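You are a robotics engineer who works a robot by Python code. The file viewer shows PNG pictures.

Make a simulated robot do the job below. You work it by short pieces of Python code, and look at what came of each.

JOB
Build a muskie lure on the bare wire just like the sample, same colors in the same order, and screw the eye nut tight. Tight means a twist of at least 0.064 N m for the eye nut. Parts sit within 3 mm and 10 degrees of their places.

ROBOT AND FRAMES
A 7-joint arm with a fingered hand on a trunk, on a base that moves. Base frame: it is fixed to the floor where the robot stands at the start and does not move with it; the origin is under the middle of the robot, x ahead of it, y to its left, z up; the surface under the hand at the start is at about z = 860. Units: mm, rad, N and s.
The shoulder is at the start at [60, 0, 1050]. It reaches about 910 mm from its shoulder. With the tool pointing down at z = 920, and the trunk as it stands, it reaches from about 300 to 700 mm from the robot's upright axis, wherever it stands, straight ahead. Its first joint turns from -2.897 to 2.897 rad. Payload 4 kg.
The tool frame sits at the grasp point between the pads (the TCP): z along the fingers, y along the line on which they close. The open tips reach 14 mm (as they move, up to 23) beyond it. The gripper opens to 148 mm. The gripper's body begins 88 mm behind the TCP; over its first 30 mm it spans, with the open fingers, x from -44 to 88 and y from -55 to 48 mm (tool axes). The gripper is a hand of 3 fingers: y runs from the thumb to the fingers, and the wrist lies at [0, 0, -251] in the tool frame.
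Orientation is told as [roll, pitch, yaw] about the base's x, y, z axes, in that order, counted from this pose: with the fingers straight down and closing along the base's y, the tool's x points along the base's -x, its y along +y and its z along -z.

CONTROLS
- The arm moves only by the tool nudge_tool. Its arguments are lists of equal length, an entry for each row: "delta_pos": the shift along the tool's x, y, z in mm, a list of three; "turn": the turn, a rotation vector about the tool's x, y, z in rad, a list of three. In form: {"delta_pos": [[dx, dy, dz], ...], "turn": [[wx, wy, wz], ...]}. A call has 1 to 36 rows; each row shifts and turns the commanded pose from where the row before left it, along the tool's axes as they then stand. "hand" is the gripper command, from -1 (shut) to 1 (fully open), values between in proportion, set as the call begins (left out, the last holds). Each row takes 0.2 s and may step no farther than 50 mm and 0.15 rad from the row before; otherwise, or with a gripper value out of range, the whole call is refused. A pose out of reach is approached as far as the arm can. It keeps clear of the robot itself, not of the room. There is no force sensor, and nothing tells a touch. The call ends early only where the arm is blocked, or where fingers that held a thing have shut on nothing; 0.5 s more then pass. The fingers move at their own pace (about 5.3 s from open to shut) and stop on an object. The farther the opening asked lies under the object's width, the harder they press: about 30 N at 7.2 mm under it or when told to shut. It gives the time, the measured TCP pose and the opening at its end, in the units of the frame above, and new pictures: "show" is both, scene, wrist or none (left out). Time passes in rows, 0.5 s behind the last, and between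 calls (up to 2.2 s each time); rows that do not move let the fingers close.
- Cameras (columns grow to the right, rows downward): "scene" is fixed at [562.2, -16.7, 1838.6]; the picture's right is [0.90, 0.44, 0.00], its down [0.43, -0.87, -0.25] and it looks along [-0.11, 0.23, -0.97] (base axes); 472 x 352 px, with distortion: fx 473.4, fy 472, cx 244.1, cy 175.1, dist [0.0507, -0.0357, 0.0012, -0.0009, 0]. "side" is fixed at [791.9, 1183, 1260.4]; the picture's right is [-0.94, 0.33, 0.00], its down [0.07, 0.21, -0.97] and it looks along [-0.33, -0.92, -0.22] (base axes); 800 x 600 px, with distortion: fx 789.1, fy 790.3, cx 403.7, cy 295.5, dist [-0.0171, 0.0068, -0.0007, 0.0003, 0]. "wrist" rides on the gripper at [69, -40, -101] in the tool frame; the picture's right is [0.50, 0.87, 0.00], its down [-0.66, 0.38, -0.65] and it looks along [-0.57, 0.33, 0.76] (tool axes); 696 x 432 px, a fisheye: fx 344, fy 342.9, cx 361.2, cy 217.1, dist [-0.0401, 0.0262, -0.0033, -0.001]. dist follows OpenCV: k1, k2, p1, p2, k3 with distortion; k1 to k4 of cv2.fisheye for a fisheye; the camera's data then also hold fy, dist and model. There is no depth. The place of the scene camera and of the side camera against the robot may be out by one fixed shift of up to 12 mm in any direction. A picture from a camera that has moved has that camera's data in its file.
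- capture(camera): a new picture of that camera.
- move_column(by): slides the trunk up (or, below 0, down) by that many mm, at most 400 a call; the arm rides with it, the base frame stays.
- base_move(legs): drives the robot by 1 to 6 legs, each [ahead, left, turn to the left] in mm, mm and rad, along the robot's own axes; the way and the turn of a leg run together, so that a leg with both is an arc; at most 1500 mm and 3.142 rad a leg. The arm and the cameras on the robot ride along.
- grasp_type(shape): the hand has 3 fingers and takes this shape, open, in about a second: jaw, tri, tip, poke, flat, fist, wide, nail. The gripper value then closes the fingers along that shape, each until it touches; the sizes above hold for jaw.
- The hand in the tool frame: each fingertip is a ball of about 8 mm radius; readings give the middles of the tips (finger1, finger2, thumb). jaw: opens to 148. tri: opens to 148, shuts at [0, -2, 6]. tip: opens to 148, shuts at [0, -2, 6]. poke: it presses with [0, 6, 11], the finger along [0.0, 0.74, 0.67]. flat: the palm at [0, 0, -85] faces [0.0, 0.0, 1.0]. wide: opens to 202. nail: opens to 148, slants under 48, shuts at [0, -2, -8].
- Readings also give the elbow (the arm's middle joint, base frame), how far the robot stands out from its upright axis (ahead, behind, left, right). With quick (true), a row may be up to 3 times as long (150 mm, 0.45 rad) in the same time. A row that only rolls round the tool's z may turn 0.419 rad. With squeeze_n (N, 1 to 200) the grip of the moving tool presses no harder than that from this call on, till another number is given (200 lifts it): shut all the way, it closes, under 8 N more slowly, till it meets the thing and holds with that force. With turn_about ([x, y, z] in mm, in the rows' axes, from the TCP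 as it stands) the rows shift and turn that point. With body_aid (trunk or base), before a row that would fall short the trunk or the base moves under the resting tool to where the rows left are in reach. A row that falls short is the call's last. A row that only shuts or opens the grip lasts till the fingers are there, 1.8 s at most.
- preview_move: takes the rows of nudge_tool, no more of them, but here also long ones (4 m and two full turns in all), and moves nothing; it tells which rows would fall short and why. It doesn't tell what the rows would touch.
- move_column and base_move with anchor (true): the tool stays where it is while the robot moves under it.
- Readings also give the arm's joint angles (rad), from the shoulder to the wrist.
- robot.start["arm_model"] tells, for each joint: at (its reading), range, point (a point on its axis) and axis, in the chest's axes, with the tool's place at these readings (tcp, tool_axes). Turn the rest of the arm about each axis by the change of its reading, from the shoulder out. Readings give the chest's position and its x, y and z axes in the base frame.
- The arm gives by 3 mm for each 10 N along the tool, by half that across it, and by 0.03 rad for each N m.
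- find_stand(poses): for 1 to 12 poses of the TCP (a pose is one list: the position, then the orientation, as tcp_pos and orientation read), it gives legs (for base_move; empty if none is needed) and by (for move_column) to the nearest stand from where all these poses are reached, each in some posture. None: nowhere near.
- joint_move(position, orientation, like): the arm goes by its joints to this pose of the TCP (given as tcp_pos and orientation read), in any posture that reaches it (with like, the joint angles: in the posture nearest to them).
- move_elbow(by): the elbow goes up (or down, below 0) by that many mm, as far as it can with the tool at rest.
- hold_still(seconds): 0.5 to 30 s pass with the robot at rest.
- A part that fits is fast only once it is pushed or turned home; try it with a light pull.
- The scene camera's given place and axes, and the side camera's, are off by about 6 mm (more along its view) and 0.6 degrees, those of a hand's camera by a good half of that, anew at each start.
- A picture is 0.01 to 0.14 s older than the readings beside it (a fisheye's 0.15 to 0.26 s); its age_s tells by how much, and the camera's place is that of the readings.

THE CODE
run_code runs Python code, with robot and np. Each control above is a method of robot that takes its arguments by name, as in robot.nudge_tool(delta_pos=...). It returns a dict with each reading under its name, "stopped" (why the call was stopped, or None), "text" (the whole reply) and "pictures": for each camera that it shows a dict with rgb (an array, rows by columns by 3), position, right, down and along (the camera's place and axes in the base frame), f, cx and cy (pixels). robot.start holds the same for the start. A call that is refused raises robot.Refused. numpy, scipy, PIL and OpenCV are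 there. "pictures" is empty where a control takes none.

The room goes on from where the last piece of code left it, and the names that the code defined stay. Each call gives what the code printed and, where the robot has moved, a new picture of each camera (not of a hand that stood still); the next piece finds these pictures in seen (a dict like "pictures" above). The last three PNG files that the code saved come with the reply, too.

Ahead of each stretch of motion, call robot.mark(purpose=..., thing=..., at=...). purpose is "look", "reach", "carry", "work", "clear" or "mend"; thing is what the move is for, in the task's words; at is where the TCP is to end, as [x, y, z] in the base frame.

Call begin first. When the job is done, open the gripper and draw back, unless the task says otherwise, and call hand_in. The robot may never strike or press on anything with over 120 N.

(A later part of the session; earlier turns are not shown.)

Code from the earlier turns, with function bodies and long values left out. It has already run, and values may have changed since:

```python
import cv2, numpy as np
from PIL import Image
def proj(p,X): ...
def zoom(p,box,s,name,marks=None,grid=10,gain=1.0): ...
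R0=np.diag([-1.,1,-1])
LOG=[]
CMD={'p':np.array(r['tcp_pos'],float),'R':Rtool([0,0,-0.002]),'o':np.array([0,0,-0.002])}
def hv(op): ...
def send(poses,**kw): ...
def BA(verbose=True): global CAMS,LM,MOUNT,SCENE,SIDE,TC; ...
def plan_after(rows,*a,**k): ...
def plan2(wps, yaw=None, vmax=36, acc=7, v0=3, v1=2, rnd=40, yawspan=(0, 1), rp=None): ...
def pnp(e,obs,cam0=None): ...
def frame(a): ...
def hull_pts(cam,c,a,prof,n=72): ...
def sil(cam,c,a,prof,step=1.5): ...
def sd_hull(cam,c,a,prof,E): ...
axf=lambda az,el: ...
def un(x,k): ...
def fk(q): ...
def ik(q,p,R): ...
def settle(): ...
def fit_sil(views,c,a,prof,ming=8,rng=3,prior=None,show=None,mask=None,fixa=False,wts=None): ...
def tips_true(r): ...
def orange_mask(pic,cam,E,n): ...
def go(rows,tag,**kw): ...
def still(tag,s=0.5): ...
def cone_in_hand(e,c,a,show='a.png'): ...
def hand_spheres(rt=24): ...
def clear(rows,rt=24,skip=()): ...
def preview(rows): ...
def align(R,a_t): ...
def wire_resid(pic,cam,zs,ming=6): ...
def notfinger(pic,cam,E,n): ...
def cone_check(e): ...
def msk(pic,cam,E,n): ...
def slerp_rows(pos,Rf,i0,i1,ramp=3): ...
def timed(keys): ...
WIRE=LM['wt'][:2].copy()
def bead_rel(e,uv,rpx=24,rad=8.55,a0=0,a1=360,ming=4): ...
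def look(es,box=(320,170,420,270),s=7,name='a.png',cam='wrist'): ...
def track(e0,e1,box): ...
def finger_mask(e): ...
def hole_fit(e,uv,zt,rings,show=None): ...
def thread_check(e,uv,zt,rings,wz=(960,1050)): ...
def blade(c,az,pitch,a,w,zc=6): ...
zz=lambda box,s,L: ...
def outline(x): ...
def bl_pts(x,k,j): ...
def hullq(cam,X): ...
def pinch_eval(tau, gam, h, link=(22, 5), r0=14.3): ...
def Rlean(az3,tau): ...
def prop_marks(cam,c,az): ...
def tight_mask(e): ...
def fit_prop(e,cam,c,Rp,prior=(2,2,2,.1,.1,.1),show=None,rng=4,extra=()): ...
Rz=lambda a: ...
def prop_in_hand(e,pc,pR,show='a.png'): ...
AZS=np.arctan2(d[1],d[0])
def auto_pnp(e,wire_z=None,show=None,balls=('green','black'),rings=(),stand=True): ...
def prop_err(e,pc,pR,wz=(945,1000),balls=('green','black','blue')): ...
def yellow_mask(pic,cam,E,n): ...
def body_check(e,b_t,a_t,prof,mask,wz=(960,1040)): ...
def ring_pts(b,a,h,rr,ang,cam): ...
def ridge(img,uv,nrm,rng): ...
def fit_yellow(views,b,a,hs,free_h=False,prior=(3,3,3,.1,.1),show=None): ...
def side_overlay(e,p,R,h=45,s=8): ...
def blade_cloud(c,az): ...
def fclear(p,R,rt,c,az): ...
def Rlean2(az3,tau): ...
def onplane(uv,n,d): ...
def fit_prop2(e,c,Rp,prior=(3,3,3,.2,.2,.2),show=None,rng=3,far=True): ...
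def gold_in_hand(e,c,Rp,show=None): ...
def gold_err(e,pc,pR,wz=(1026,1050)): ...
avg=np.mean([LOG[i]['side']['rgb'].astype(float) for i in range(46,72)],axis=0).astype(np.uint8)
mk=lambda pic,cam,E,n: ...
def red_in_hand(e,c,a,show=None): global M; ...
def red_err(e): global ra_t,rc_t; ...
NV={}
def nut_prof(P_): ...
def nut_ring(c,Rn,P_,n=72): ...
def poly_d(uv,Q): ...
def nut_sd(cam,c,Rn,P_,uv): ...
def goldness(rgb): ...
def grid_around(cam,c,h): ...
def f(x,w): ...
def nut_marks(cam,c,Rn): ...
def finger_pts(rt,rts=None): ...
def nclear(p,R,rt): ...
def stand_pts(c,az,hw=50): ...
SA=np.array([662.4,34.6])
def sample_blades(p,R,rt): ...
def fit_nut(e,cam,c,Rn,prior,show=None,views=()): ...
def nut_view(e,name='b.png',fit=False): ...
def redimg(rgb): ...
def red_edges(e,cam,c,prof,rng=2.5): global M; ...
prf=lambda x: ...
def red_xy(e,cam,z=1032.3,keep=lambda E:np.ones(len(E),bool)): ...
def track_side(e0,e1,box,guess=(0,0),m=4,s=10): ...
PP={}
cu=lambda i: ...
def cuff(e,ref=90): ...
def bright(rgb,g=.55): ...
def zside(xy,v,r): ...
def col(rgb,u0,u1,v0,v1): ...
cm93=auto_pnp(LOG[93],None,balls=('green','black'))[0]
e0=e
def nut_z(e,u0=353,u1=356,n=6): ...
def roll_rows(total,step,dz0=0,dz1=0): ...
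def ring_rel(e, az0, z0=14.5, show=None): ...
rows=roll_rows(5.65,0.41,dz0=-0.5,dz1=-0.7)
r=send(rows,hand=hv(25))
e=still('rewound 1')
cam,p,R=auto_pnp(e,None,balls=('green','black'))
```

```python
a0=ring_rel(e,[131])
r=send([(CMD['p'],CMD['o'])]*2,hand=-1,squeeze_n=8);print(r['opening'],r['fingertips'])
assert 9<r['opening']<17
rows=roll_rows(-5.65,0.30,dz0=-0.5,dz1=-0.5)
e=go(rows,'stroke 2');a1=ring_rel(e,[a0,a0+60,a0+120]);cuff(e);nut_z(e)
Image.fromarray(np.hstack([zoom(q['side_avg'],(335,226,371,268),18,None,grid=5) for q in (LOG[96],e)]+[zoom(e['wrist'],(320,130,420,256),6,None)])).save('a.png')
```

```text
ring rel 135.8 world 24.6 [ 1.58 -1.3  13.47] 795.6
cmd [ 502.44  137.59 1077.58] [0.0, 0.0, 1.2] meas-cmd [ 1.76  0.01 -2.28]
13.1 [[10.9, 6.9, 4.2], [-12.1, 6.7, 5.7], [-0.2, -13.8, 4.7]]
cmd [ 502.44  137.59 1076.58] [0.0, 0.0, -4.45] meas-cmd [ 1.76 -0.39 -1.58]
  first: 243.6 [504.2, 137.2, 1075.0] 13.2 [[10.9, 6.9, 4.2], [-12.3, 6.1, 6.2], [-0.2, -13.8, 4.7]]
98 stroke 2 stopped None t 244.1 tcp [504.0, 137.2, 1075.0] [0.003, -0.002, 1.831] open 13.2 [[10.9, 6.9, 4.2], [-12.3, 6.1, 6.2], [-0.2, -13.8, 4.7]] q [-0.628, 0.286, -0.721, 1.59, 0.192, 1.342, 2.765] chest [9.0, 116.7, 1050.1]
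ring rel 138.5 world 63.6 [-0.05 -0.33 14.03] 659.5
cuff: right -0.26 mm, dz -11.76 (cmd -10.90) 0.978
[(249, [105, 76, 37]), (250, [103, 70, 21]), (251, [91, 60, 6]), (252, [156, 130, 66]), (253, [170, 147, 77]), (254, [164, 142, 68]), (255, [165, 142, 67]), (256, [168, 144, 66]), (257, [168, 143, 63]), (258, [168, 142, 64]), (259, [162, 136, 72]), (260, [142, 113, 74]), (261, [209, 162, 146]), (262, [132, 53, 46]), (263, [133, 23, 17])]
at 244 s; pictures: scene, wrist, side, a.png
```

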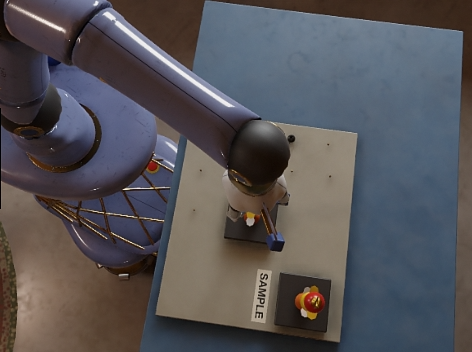

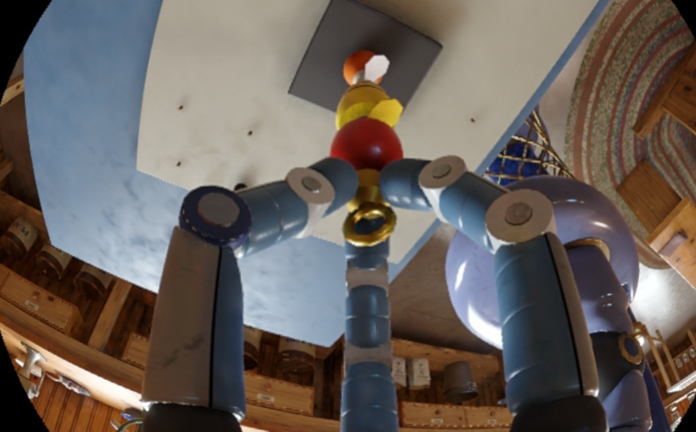

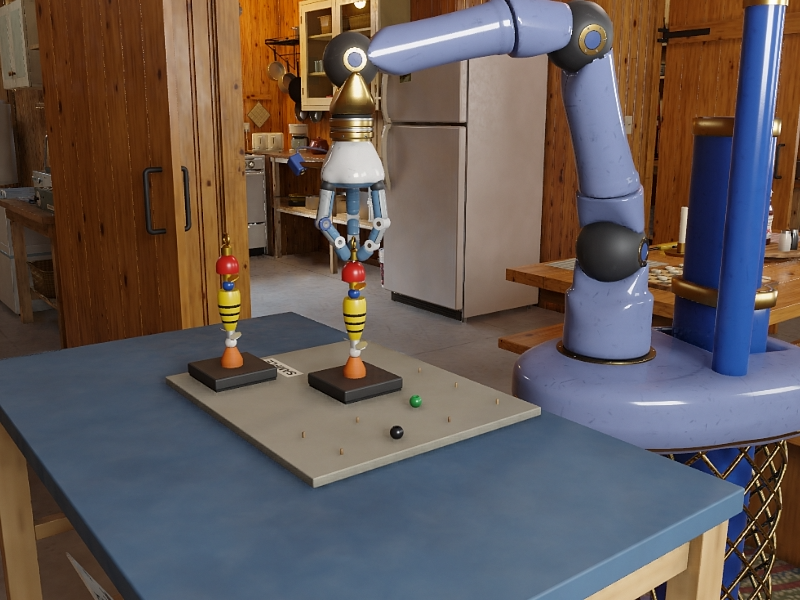

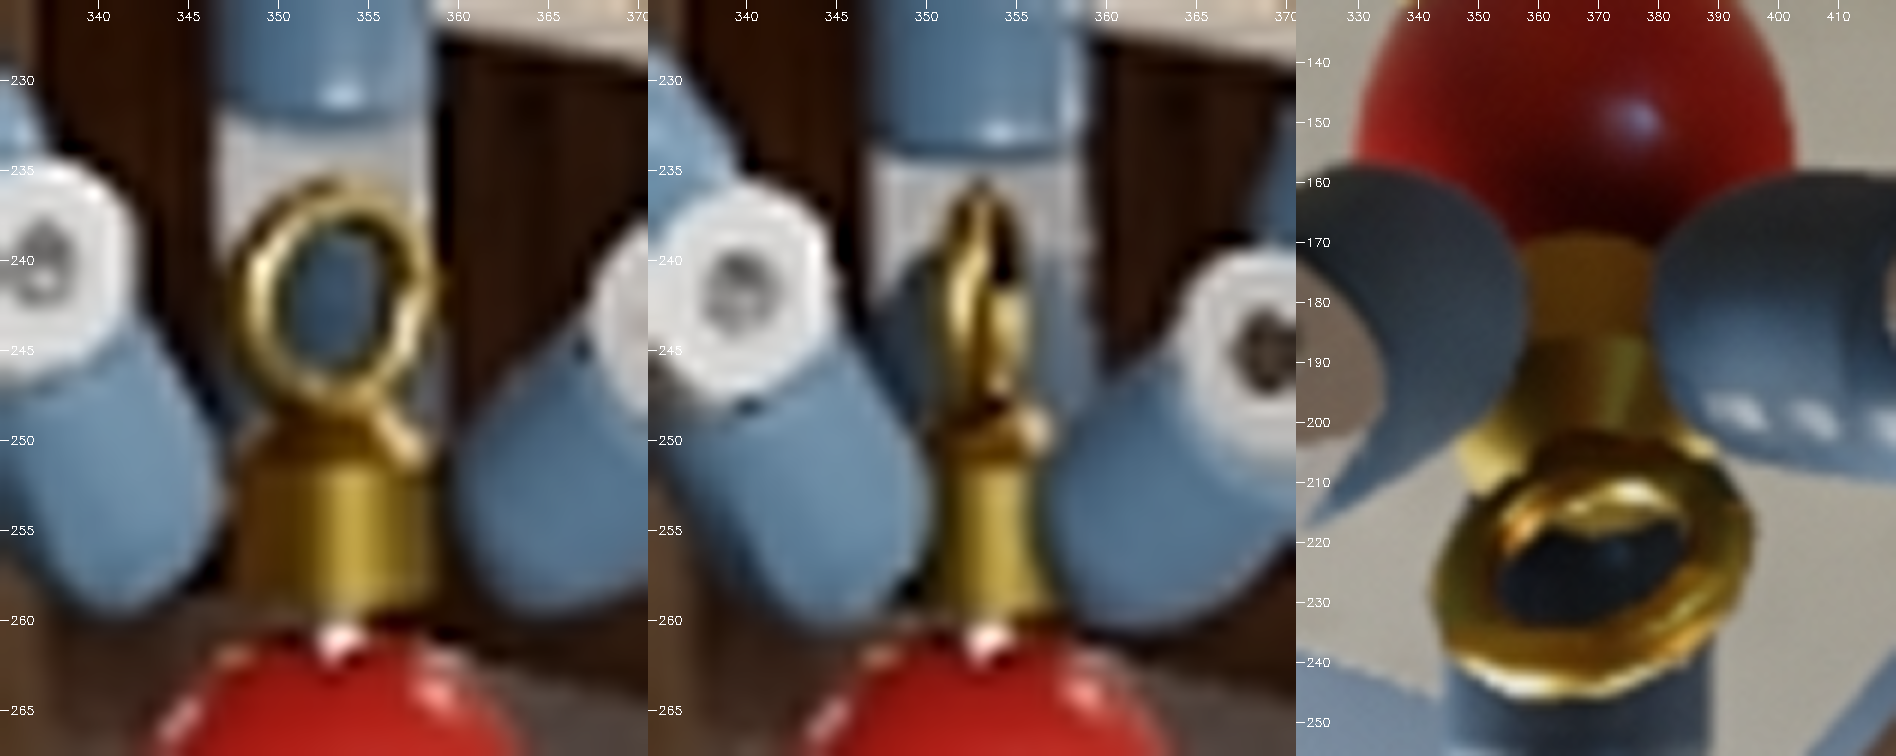

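```python
def shoulder_v(e):
    m=e['side_avg'].astype(float);pr_=m[246:260,353:356,1].mean(1);hi=np.median(pr_[-3:]);k=4+np.argmin(pr_[4:11]);lo=min(pr_[k],62)
    v=246+k-.5+np.sum(np.clip((hi-pr_[k:k+4])/(hi-lo),-.1,1));print('shoulder v %.2f z %.2f'%(v,zside(WIRE,v,7.5)));return v
shoulder_v(LOG[96]);shoulder_v(LOG[98])
def stroke(tag,sq=8,total=5.65,feed=0.6):
    global e,a1
    z=[(CMD['p'].copy(),CMD['o'].copy())]
    r=send(z+roll_rows(1.2-CMD['o'][2],0.41),hand=hv(24));assert not r['stopped'] and r['opening']>19
    z=[(CMD['p'].copy(),CMD['o'].copy())]
    e0=e;e=go(z*2+roll_rows(-total,0.33,dz0=-feed/2,dz1=-feed/2),tag,hand=-1,squeeze_n=sq)
    exp=(a1+np.degrees(e0['r']['cmd'][1][2]-1.2))%180;print('expected rel',exp)
    a1=ring_rel(e,[exp,exp+60,exp+120]);cuff(e);nut_z(e);shoulder_v(e)
    Image.fromarray(np.hstack([zoom(q['side_avg'],(335,226,371,268),18,None,grid=5) for q in (e0,e)]+[zoom(e['wrist'],(320,130,420,256),6,None)])).save('a.png')
stroke('stroke 3')
```

```text
shoulder v 251.36 z 1072.42
shoulder v 251.59 z 1072.09
cmd [ 502.44  137.59 1076.58] [0.0, 0.0, 1.2] meas-cmd [ 0.36  1.31 -1.78]
cmd [ 502.44  137.59 1075.98] [0.0, 0.0, -4.45] meas-cmd [ 1.06 -0.29 -2.08]
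  first: 255.2 [503.5, 137.3, 1073.9] 11.6 [[11.5, 7.4, 6.5], [-11.3, 5.5, 6.8], [0.1, -15.0, 6.2]]
99 stroke 3 stopped None t 255.7 tcp [503.5, 137.3, 1073.9] [0.003, 0.0, 1.833] open 11.6 [[11.5, 7.4, 6.5], [-10.2, 5.8, 7.6], [0.1, -15.0, 6.2]] q [-0.653, 0.288, -0.749, 1.595, 0.201, 1.339, 2.756] chest [8.8, 116.6, 1050.1]
expected rel 174.80930530620574
ring rel 179.4 world 104.4 [ 2.29 -1.74 14.3 ] 577.0
cuff: right 0.78 mm, dz -11.90 (cmd -11.50) 0.962
[(249, [69, 45, 13]), (250, [88, 61, 20]), (251, [78, 49, 2]), (252, [103, 76, 18]), (253, [176, 152, 81]), (254, [168, 145, 68]), (255, [167, 144, 65]), (256, [166, 142, 63]), (257, [165, 140, 60]), (258, [164, 138, 59]), (259, [164, 137, 68]), (260, [150, 119, 72]), (261, [185, 133, 111]), (262, [106, 19, 11]), (263, [139, 24, 17])]
shoulder v 252.01 z 1071.50
at 256 s; pictures: scene, wrist, side, a.png
```

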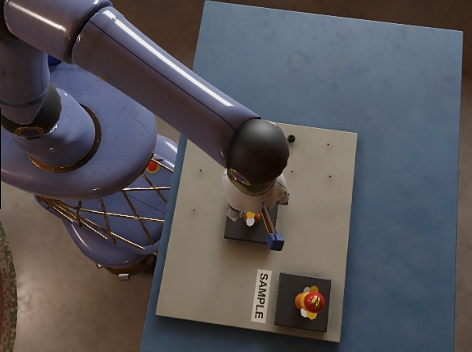

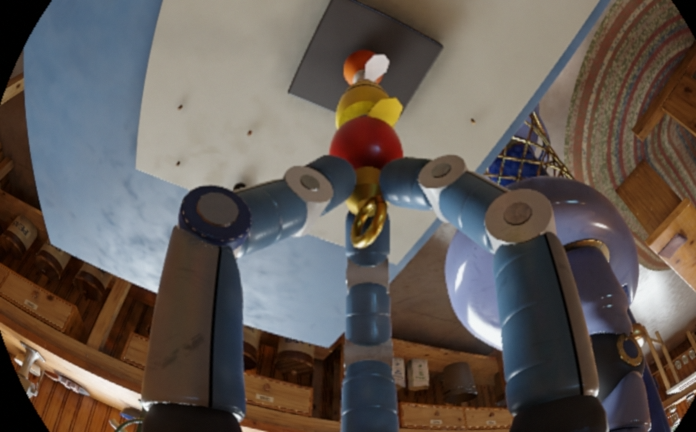

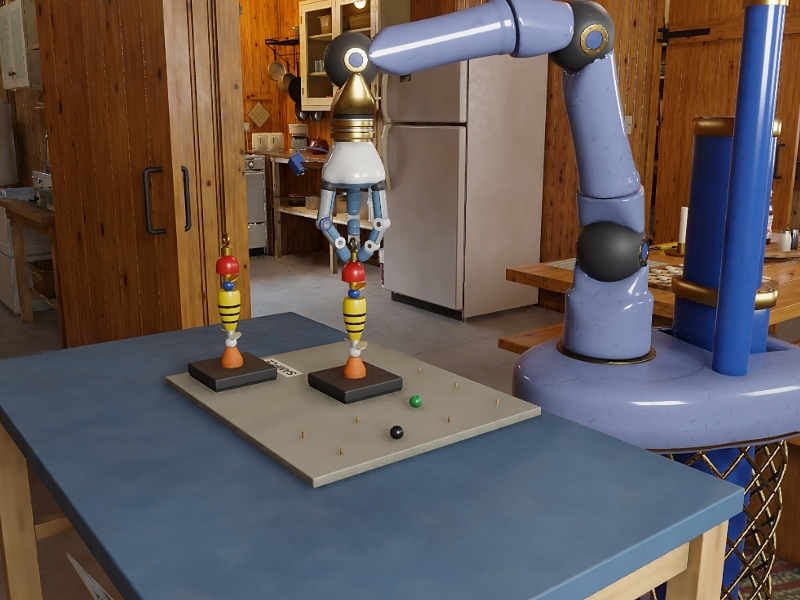

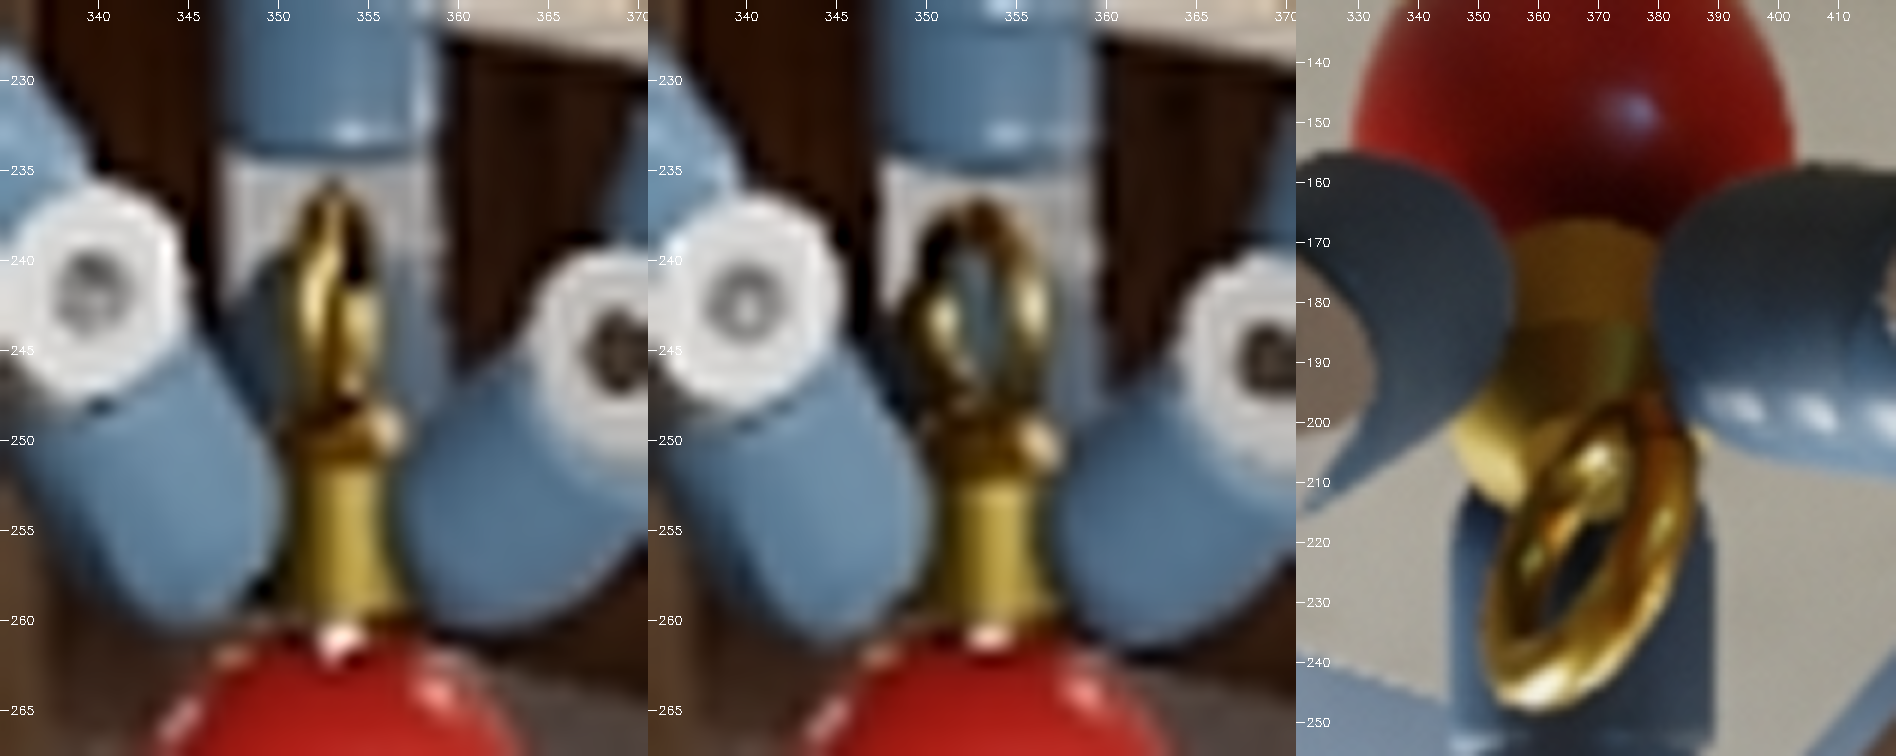

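```python
stroke('stroke 4')
```

```text
cmd [ 502.44  137.59 1075.98] [0.0, 0.0, 1.2] meas-cmd [ 1.66  1.71 -1.18]
cmd [ 502.44  137.59 1075.38] [0.0, 0.0, -4.45] meas-cmd [ 0.46  0.71 -2.28]
  first: 266.2 [502.9, 138.3, 1073.1] 11.7 [[12.8, 6.1, 4.5], [-10.5, 5.3, 4.8], [-0.8, -13.4, 4.9]]
100 stroke 4 stopped None t 266.7 tcp [503.0, 138.2, 1073.1] [-0.004, -0.005, 1.827] open 11.7 [[12.0, 7.0, 5.1], [-11.0, 6.1, 4.5], [-0.8, -13.4, 4.9]] q [-0.66, 0.29, -0.761, 1.599, 0.209, 1.332, 2.754] chest [9.0, 116.9, 1050.4]
expected rel 35.658144185644545
ring rel 9.0 world 114.1 [ 3.15 -1.04 21.73] 524.0
cuff: right 0.52 mm, dz -13.07 (cmd -12.10) 0.979
[(249, [67, 43, 8]), (250, [98, 69, 26]), (251, [91, 62, 15]), (252, [79, 53, 4]), (253, [161, 136, 74]), (254, [164, 141, 72]), (255, [160, 137, 66]), (256, [161, 137, 64]), (257, [165, 140, 63]), (258, [166, 139, 60]), (259, [164, 137, 60]), (260, [165, 132, 71]), (261, [186, 136, 102]), (262, [101, 18, 4]), (263, [133, 22, 15])]
shoulder v 252.53 z 1070.79
at 267 s; pictures: scene, wrist, side, a.png
```

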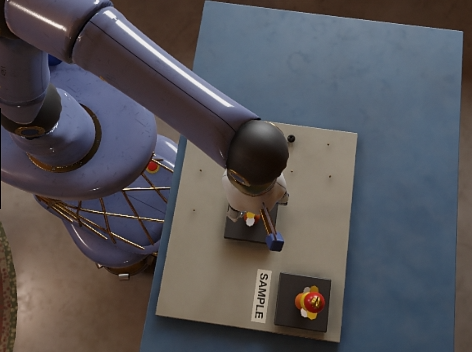

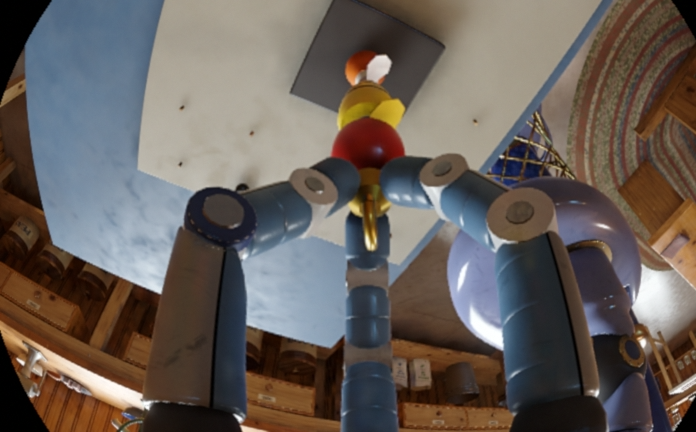

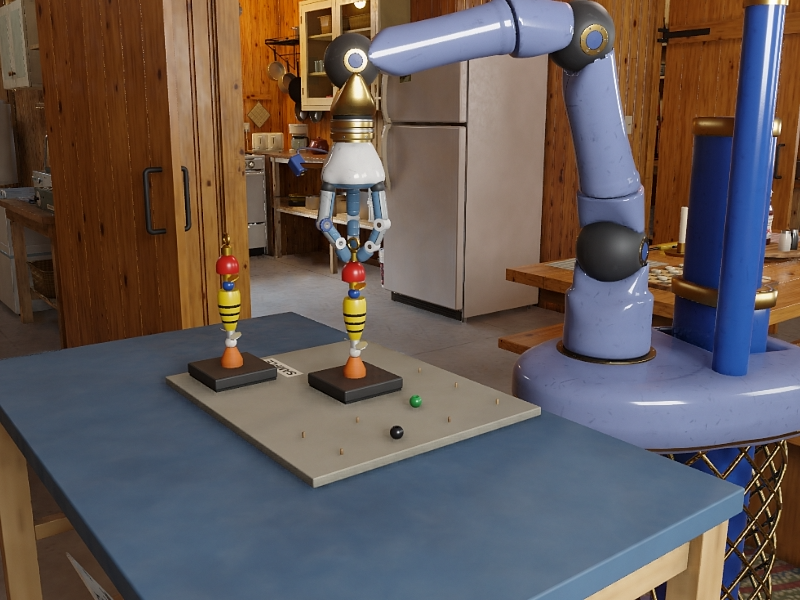

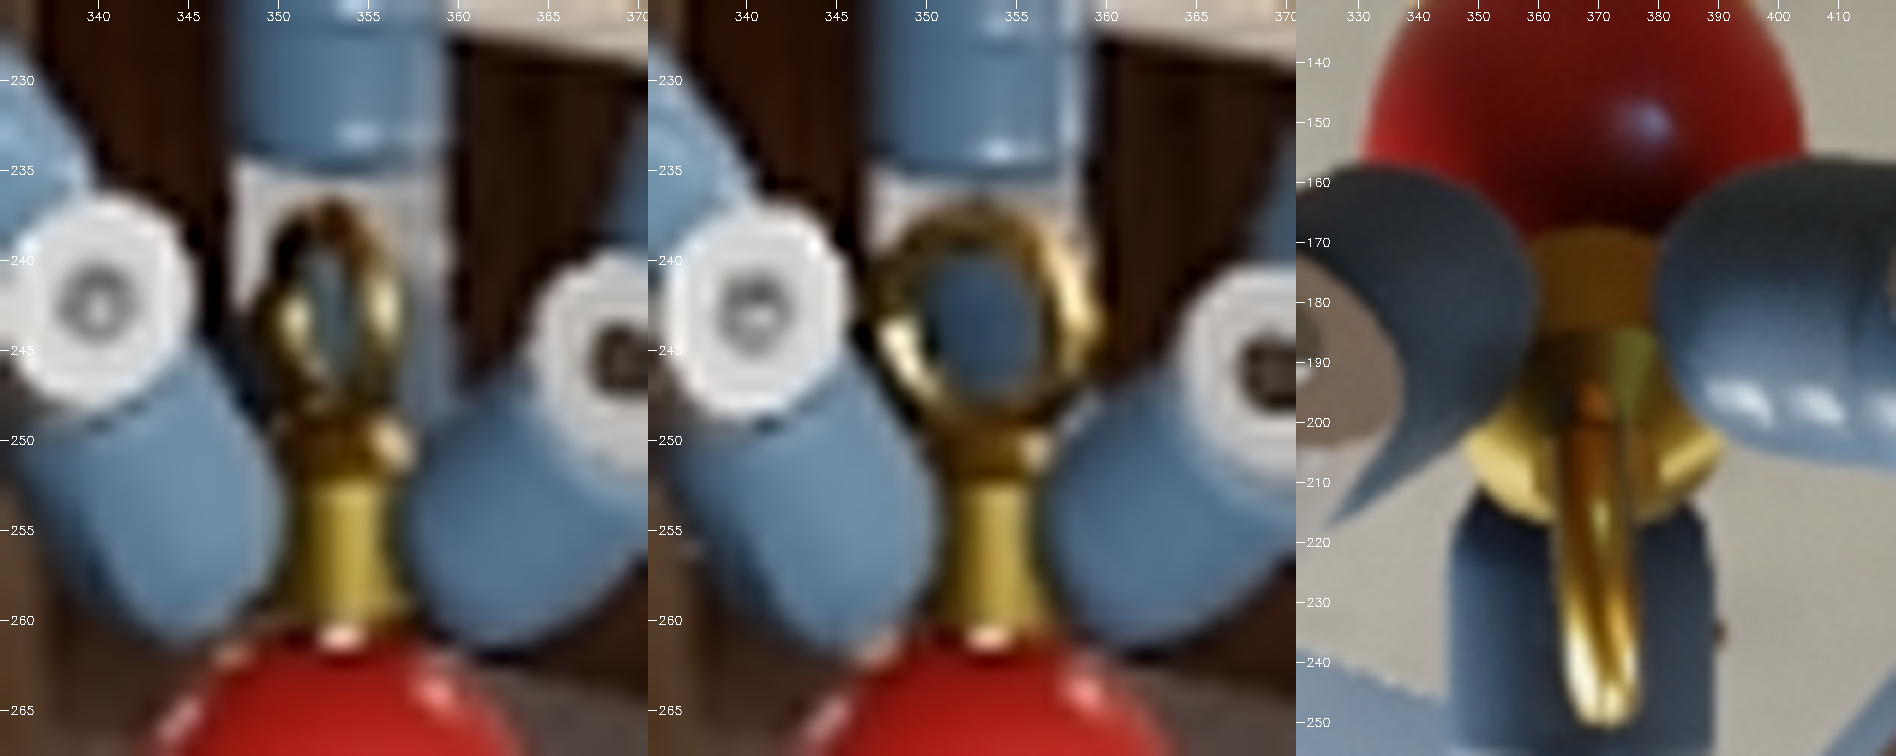

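```python
def goldness(rgb):
    f=rgb.astype(float);s=(f[...,0]-f[...,2])/(f[...,0]+15);h=(f[...,1]-f[...,2]+1)/(np.abs(f[...,0]-f[...,2])+2);return np.clip((s-.25)/.3,0,1)*np.clip((h-.12)/.25,0,1)
for i,a_ in ((96,95),(97,131),(98,135),(99,175),(100,32)):a1=ring_rel(LOG[i],[a_])
stroke('stroke 5')
```

```text
ring rel 93.5 world 18.5 [ 0.3  -0.74 15.61] 94.7
ring rel 135.1 world 23.9 [ 0.78 -0.78 14.37] 70.6
ring rel 138.4 world 63.4 [-0.16 -0.27 14.14] 106.1
ring rel 178.1 world 103.1 [ 0.47 -0.81 15.55] 76.3
ring rel 34.0 world 139.1 [ 0.32 -0.11 15.82] 85.3
cmd [ 502.44  137.59 1075.38] [0.0, 0.0, 1.2] meas-cmd [ 1.26  1.11 -1.48]
cmd [ 502.44  137.59 1074.78] [0.0, 0.0, -4.45] meas-cmd [ 1.66 -0.79 -1.08]
  first: 277.3 [504.1, 136.8, 1073.7] 10.2 [[11.3, 6.8, 4.8], [-12.0, 7.2, 6.3], [0.0, -12.6, 6.1]]
101 stroke 5 stopped None t 277.9 tcp [504.2, 137.0, 1073.7] [0.0, 0.001, 1.833] open 11.1 [[11.3, 6.8, 4.8], [-12.0, 7.2, 6.3], [0.0, -12.6, 6.1]] q [-0.639, 0.286, -0.73, 1.597, 0.194, 1.333, 2.761] chest [8.8, 116.6, 1050.2]
expected rel 70.30201754144798
ring rel 66.4 world 171.5 [-0.04 -0.86 14.9 ] 75.8
cuff: right 0.26 mm, dz -13.59 (cmd -12.70) 0.947
[(249, [186, 170, 124]), (250, [172, 146, 89]), (251, [85, 53, 5]), (252, [83, 50, 0]), (253, [116, 86, 24]), (254, [175, 148, 75]), (255, [168, 142, 64]), (256, [167, 141, 61]), (257, [166, 140, 58]), (258, [165, 139, 55]), (259, [165, 137, 55]), (260, [173, 139, 65]), (261, [146, 92, 40]), (262, [104, 18, 0]), (263, [137, 24, 14])]
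shoulder v 252.96 z 1070.18
at 278 s; pictures: scene, wrist, side, a.png
```

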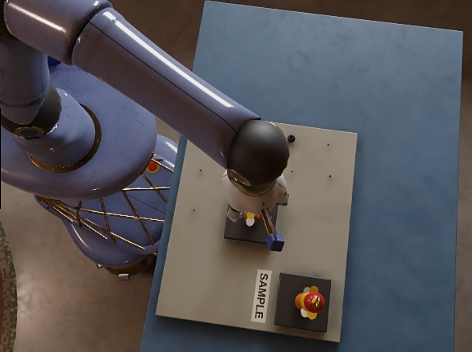

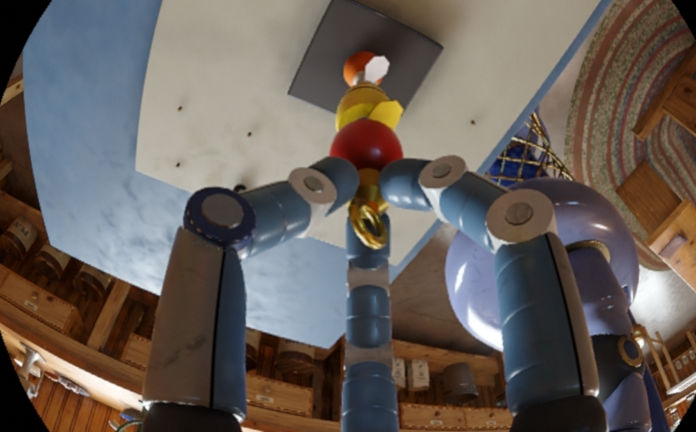

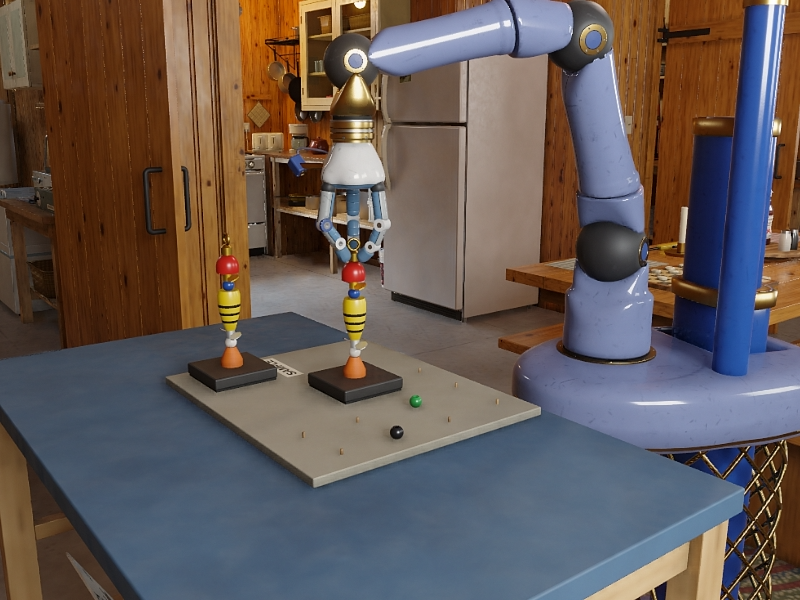

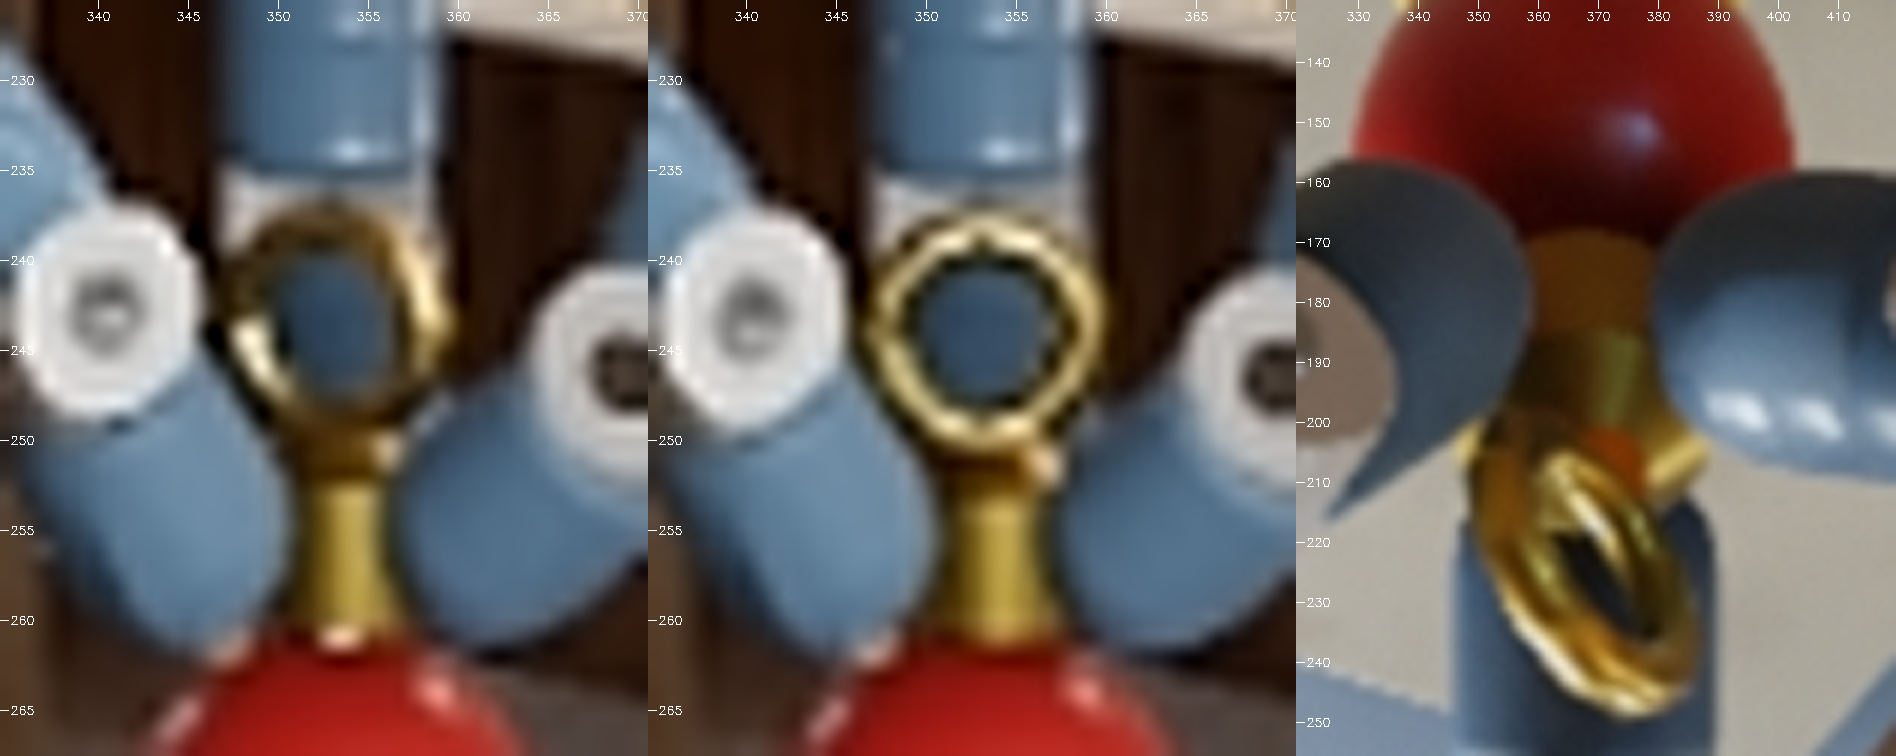

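```python
stroke('stroke 6a',total=3.55,feed=0.4)
```

```text
cmd [ 502.44  137.59 1074.78] [0.0, 0.0, 1.2] meas-cmd [ 2.16 -0.29 -1.48]
cmd [ 502.44  137.59 1074.38] [0.0, 0.0, -2.35] meas-cmd [ 0.56  0.31 -0.58]
  first: 287.2 [503.0, 137.9, 1073.8] 12.4 [[12.2, 6.2, 5.1], [-11.3, 6.2, 4.9], [-0.6, -13.1, 5.6]]
102 stroke 6a stopped None t 287.8 tcp [502.8, 137.5, 1073.6] [0.001, 0.0, -2.35] open 12.4 [[10.3, 10.3, 5.1], [-11.5, 2.5, 5.0], [-0.6, -13.1, 5.6]] q [-0.4, 0.246, -0.424, 1.599, 0.103, 1.321, 0.737] chest [8.6, 116.6, 1050.4]
expected rel 102.69842013856066
ring rel 170.7 world 36.1 [ 0.8  -0.18 13.98] 113.1
cuff: right 0.26 mm, dz -14.12 (cmd -13.10) 0.968
[(249, [166, 137, 87]), (250, [137, 104, 48]), (251, [96, 61, 13]), (252, [89, 55, 7]), (253, [89, 58, 6]), (254, [178, 150, 83]), (255, [168, 142, 67]), (256, [167, 141, 62]), (257, [168, 141, 60]), (258, [166, 139, 56]), (259, [167, 139, 56]), (260, [170, 137, 63]), (261, [197, 143, 93]), (262, [109, 21, 0]), (263, [143, 26, 15])]
shoulder v 253.32 z 1069.68
at 288 s; pictures: scene, wrist, side, a.png
```

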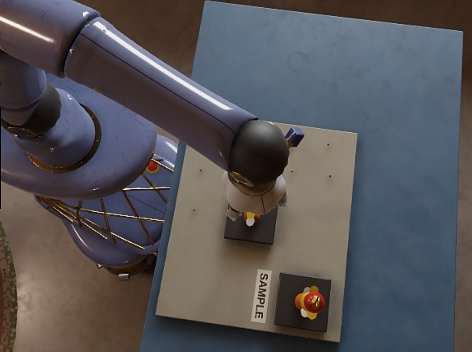

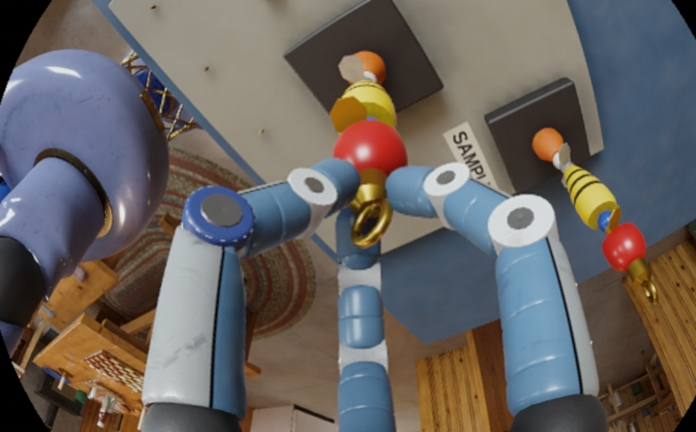

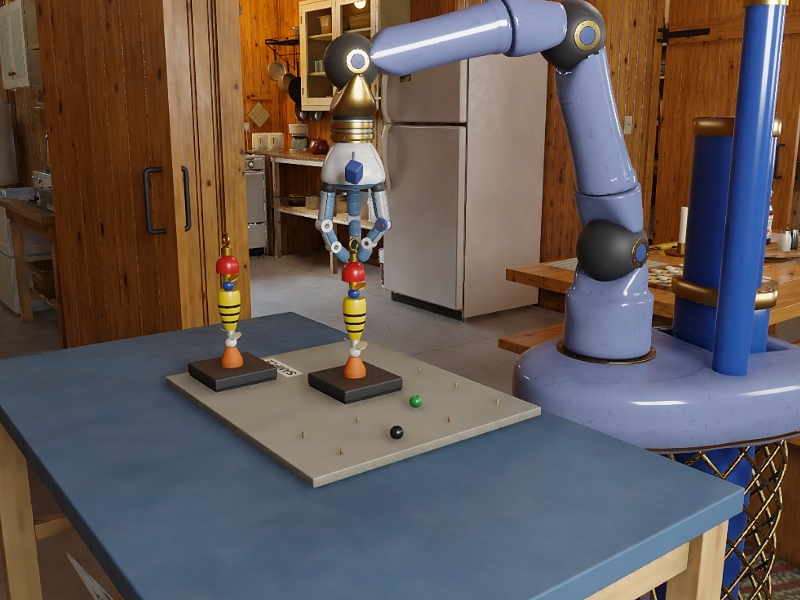

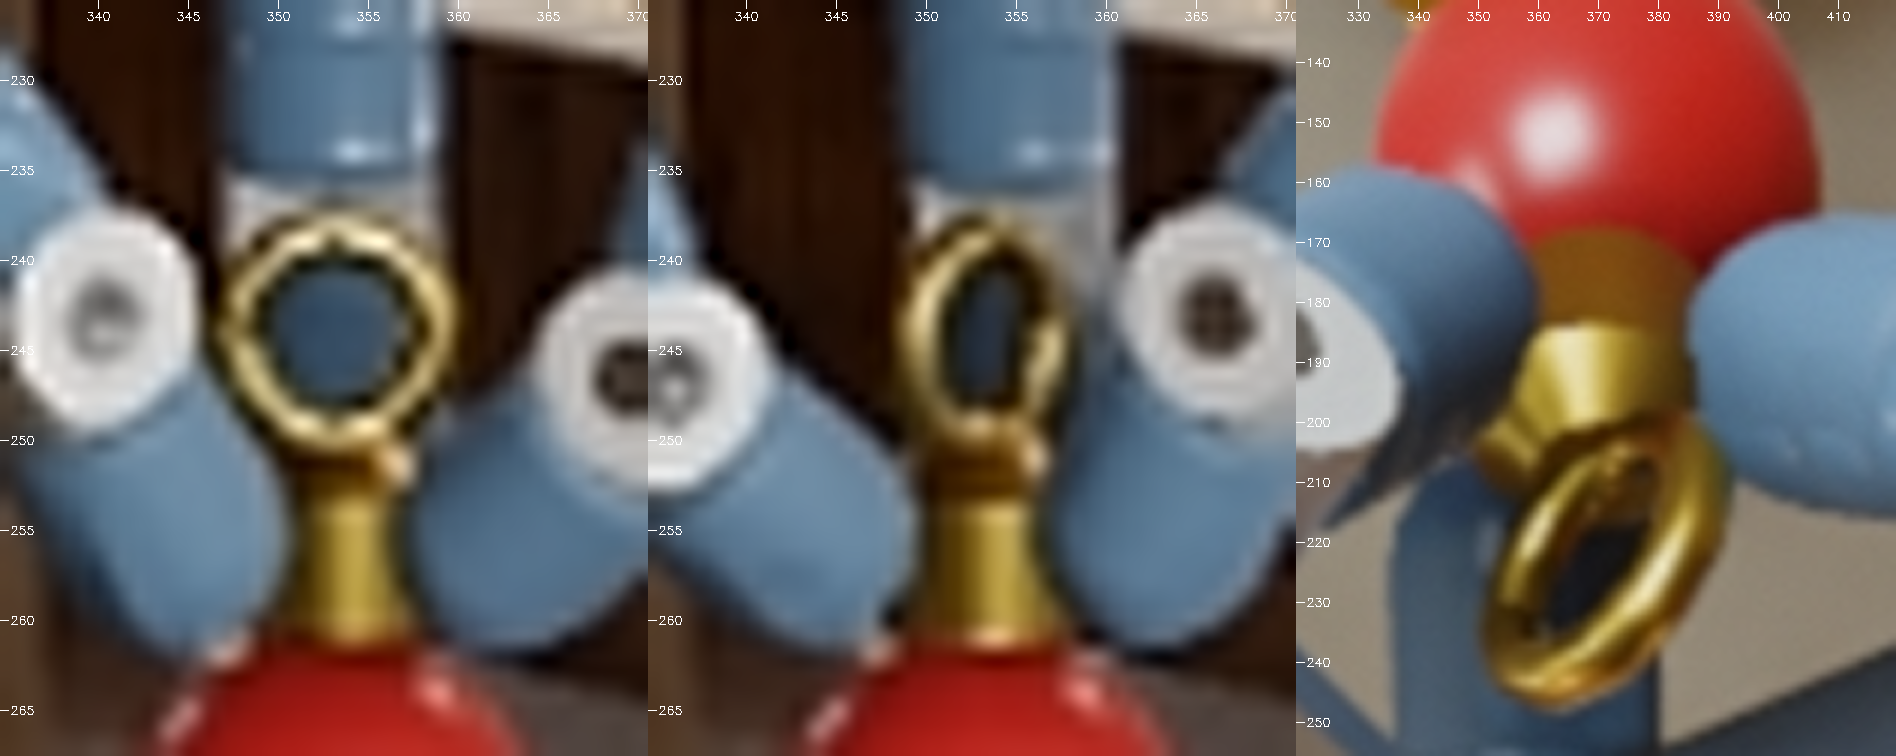

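```python
e0=e;cam0,p0_,R0_=auto_pnp(e,None,balls=('green','black'))
z=[(CMD['p'].copy(),CMD['o'].copy())];y0=CMD['o'][2]
rows=z*2+[(CMD['p'].copy(),np.array([0,0,y0-c])) for c in np.cumsum([.05,.09,.1,.1,.1,.1,.08,.04])]
e=go(rows,'tighten 15',hand=-1,squeeze_n=15)
a1=ring_rel(e,[170,190,210]);cam,p,R=auto_pnp(e,None,balls=('green','black'),show='b.png');nut_z(e)
look([e0,e],box=(300,120,440,270),s=6)
```

```text
pnp 71 0 rms 0.4 tool [ 502.09  135.7  1071.6 ] [0.0001, -0.0026, -2.3516] minus cmd [-0.35 -1.89 -2.78]
cmd [ 502.44  137.59 1074.38] [0.0, 0.0, -3.01] meas-cmd [ 1.06  0.91 -2.28]
  first: 290.1 [503.5, 138.5, 1072.1] 12.5 [[12.8, 4.8, 5.0], [-8.8, 8.4, 4.8], [0.2, -11.5, 5.0]]
103 tighten 15 stopped None t 290.6 tcp [503.6, 138.2, 1072.0] [0.005, -0.001, -3.009] open 12.5 [[11.7, 5.7, 4.7], [-10.0, 7.9, 5.4], [0.1, -13.5, 4.9]] q [-0.463, 0.255, -0.501, 1.599, 0.122, 1.319, 1.381] chest [9.9, 118.1, 1050.9]
ring rel 29.9 world 37.4 [ 0.31  0.09 14.79] 271.9
pnp 84 0 rms 0.43 tool [ 501.29  136.57 1071.37] [0.0066, 0.0006, -3.0086] minus cmd [-1.15 -1.01 -3.01]
[(249, [89, 90, 96]), (250, [74, 84, 95]), (251, [67, 83, 99]), (252, [62, 82, 101]), (253, [57, 78, 98]), (254, [60, 83, 103]), (255, [63, 86, 107]), (256, [65, 88, 110]), (257, [66, 90, 111]), (258, [66, 87, 108]), (259, [64, 83, 103]), (260, [61, 74, 91]), (261, [66, 63, 77]), (262, [75, 40, 48]), (263, [102, 24, 25])]
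at 291 s; pictures: scene, wrist, side, b.png, a.png
```

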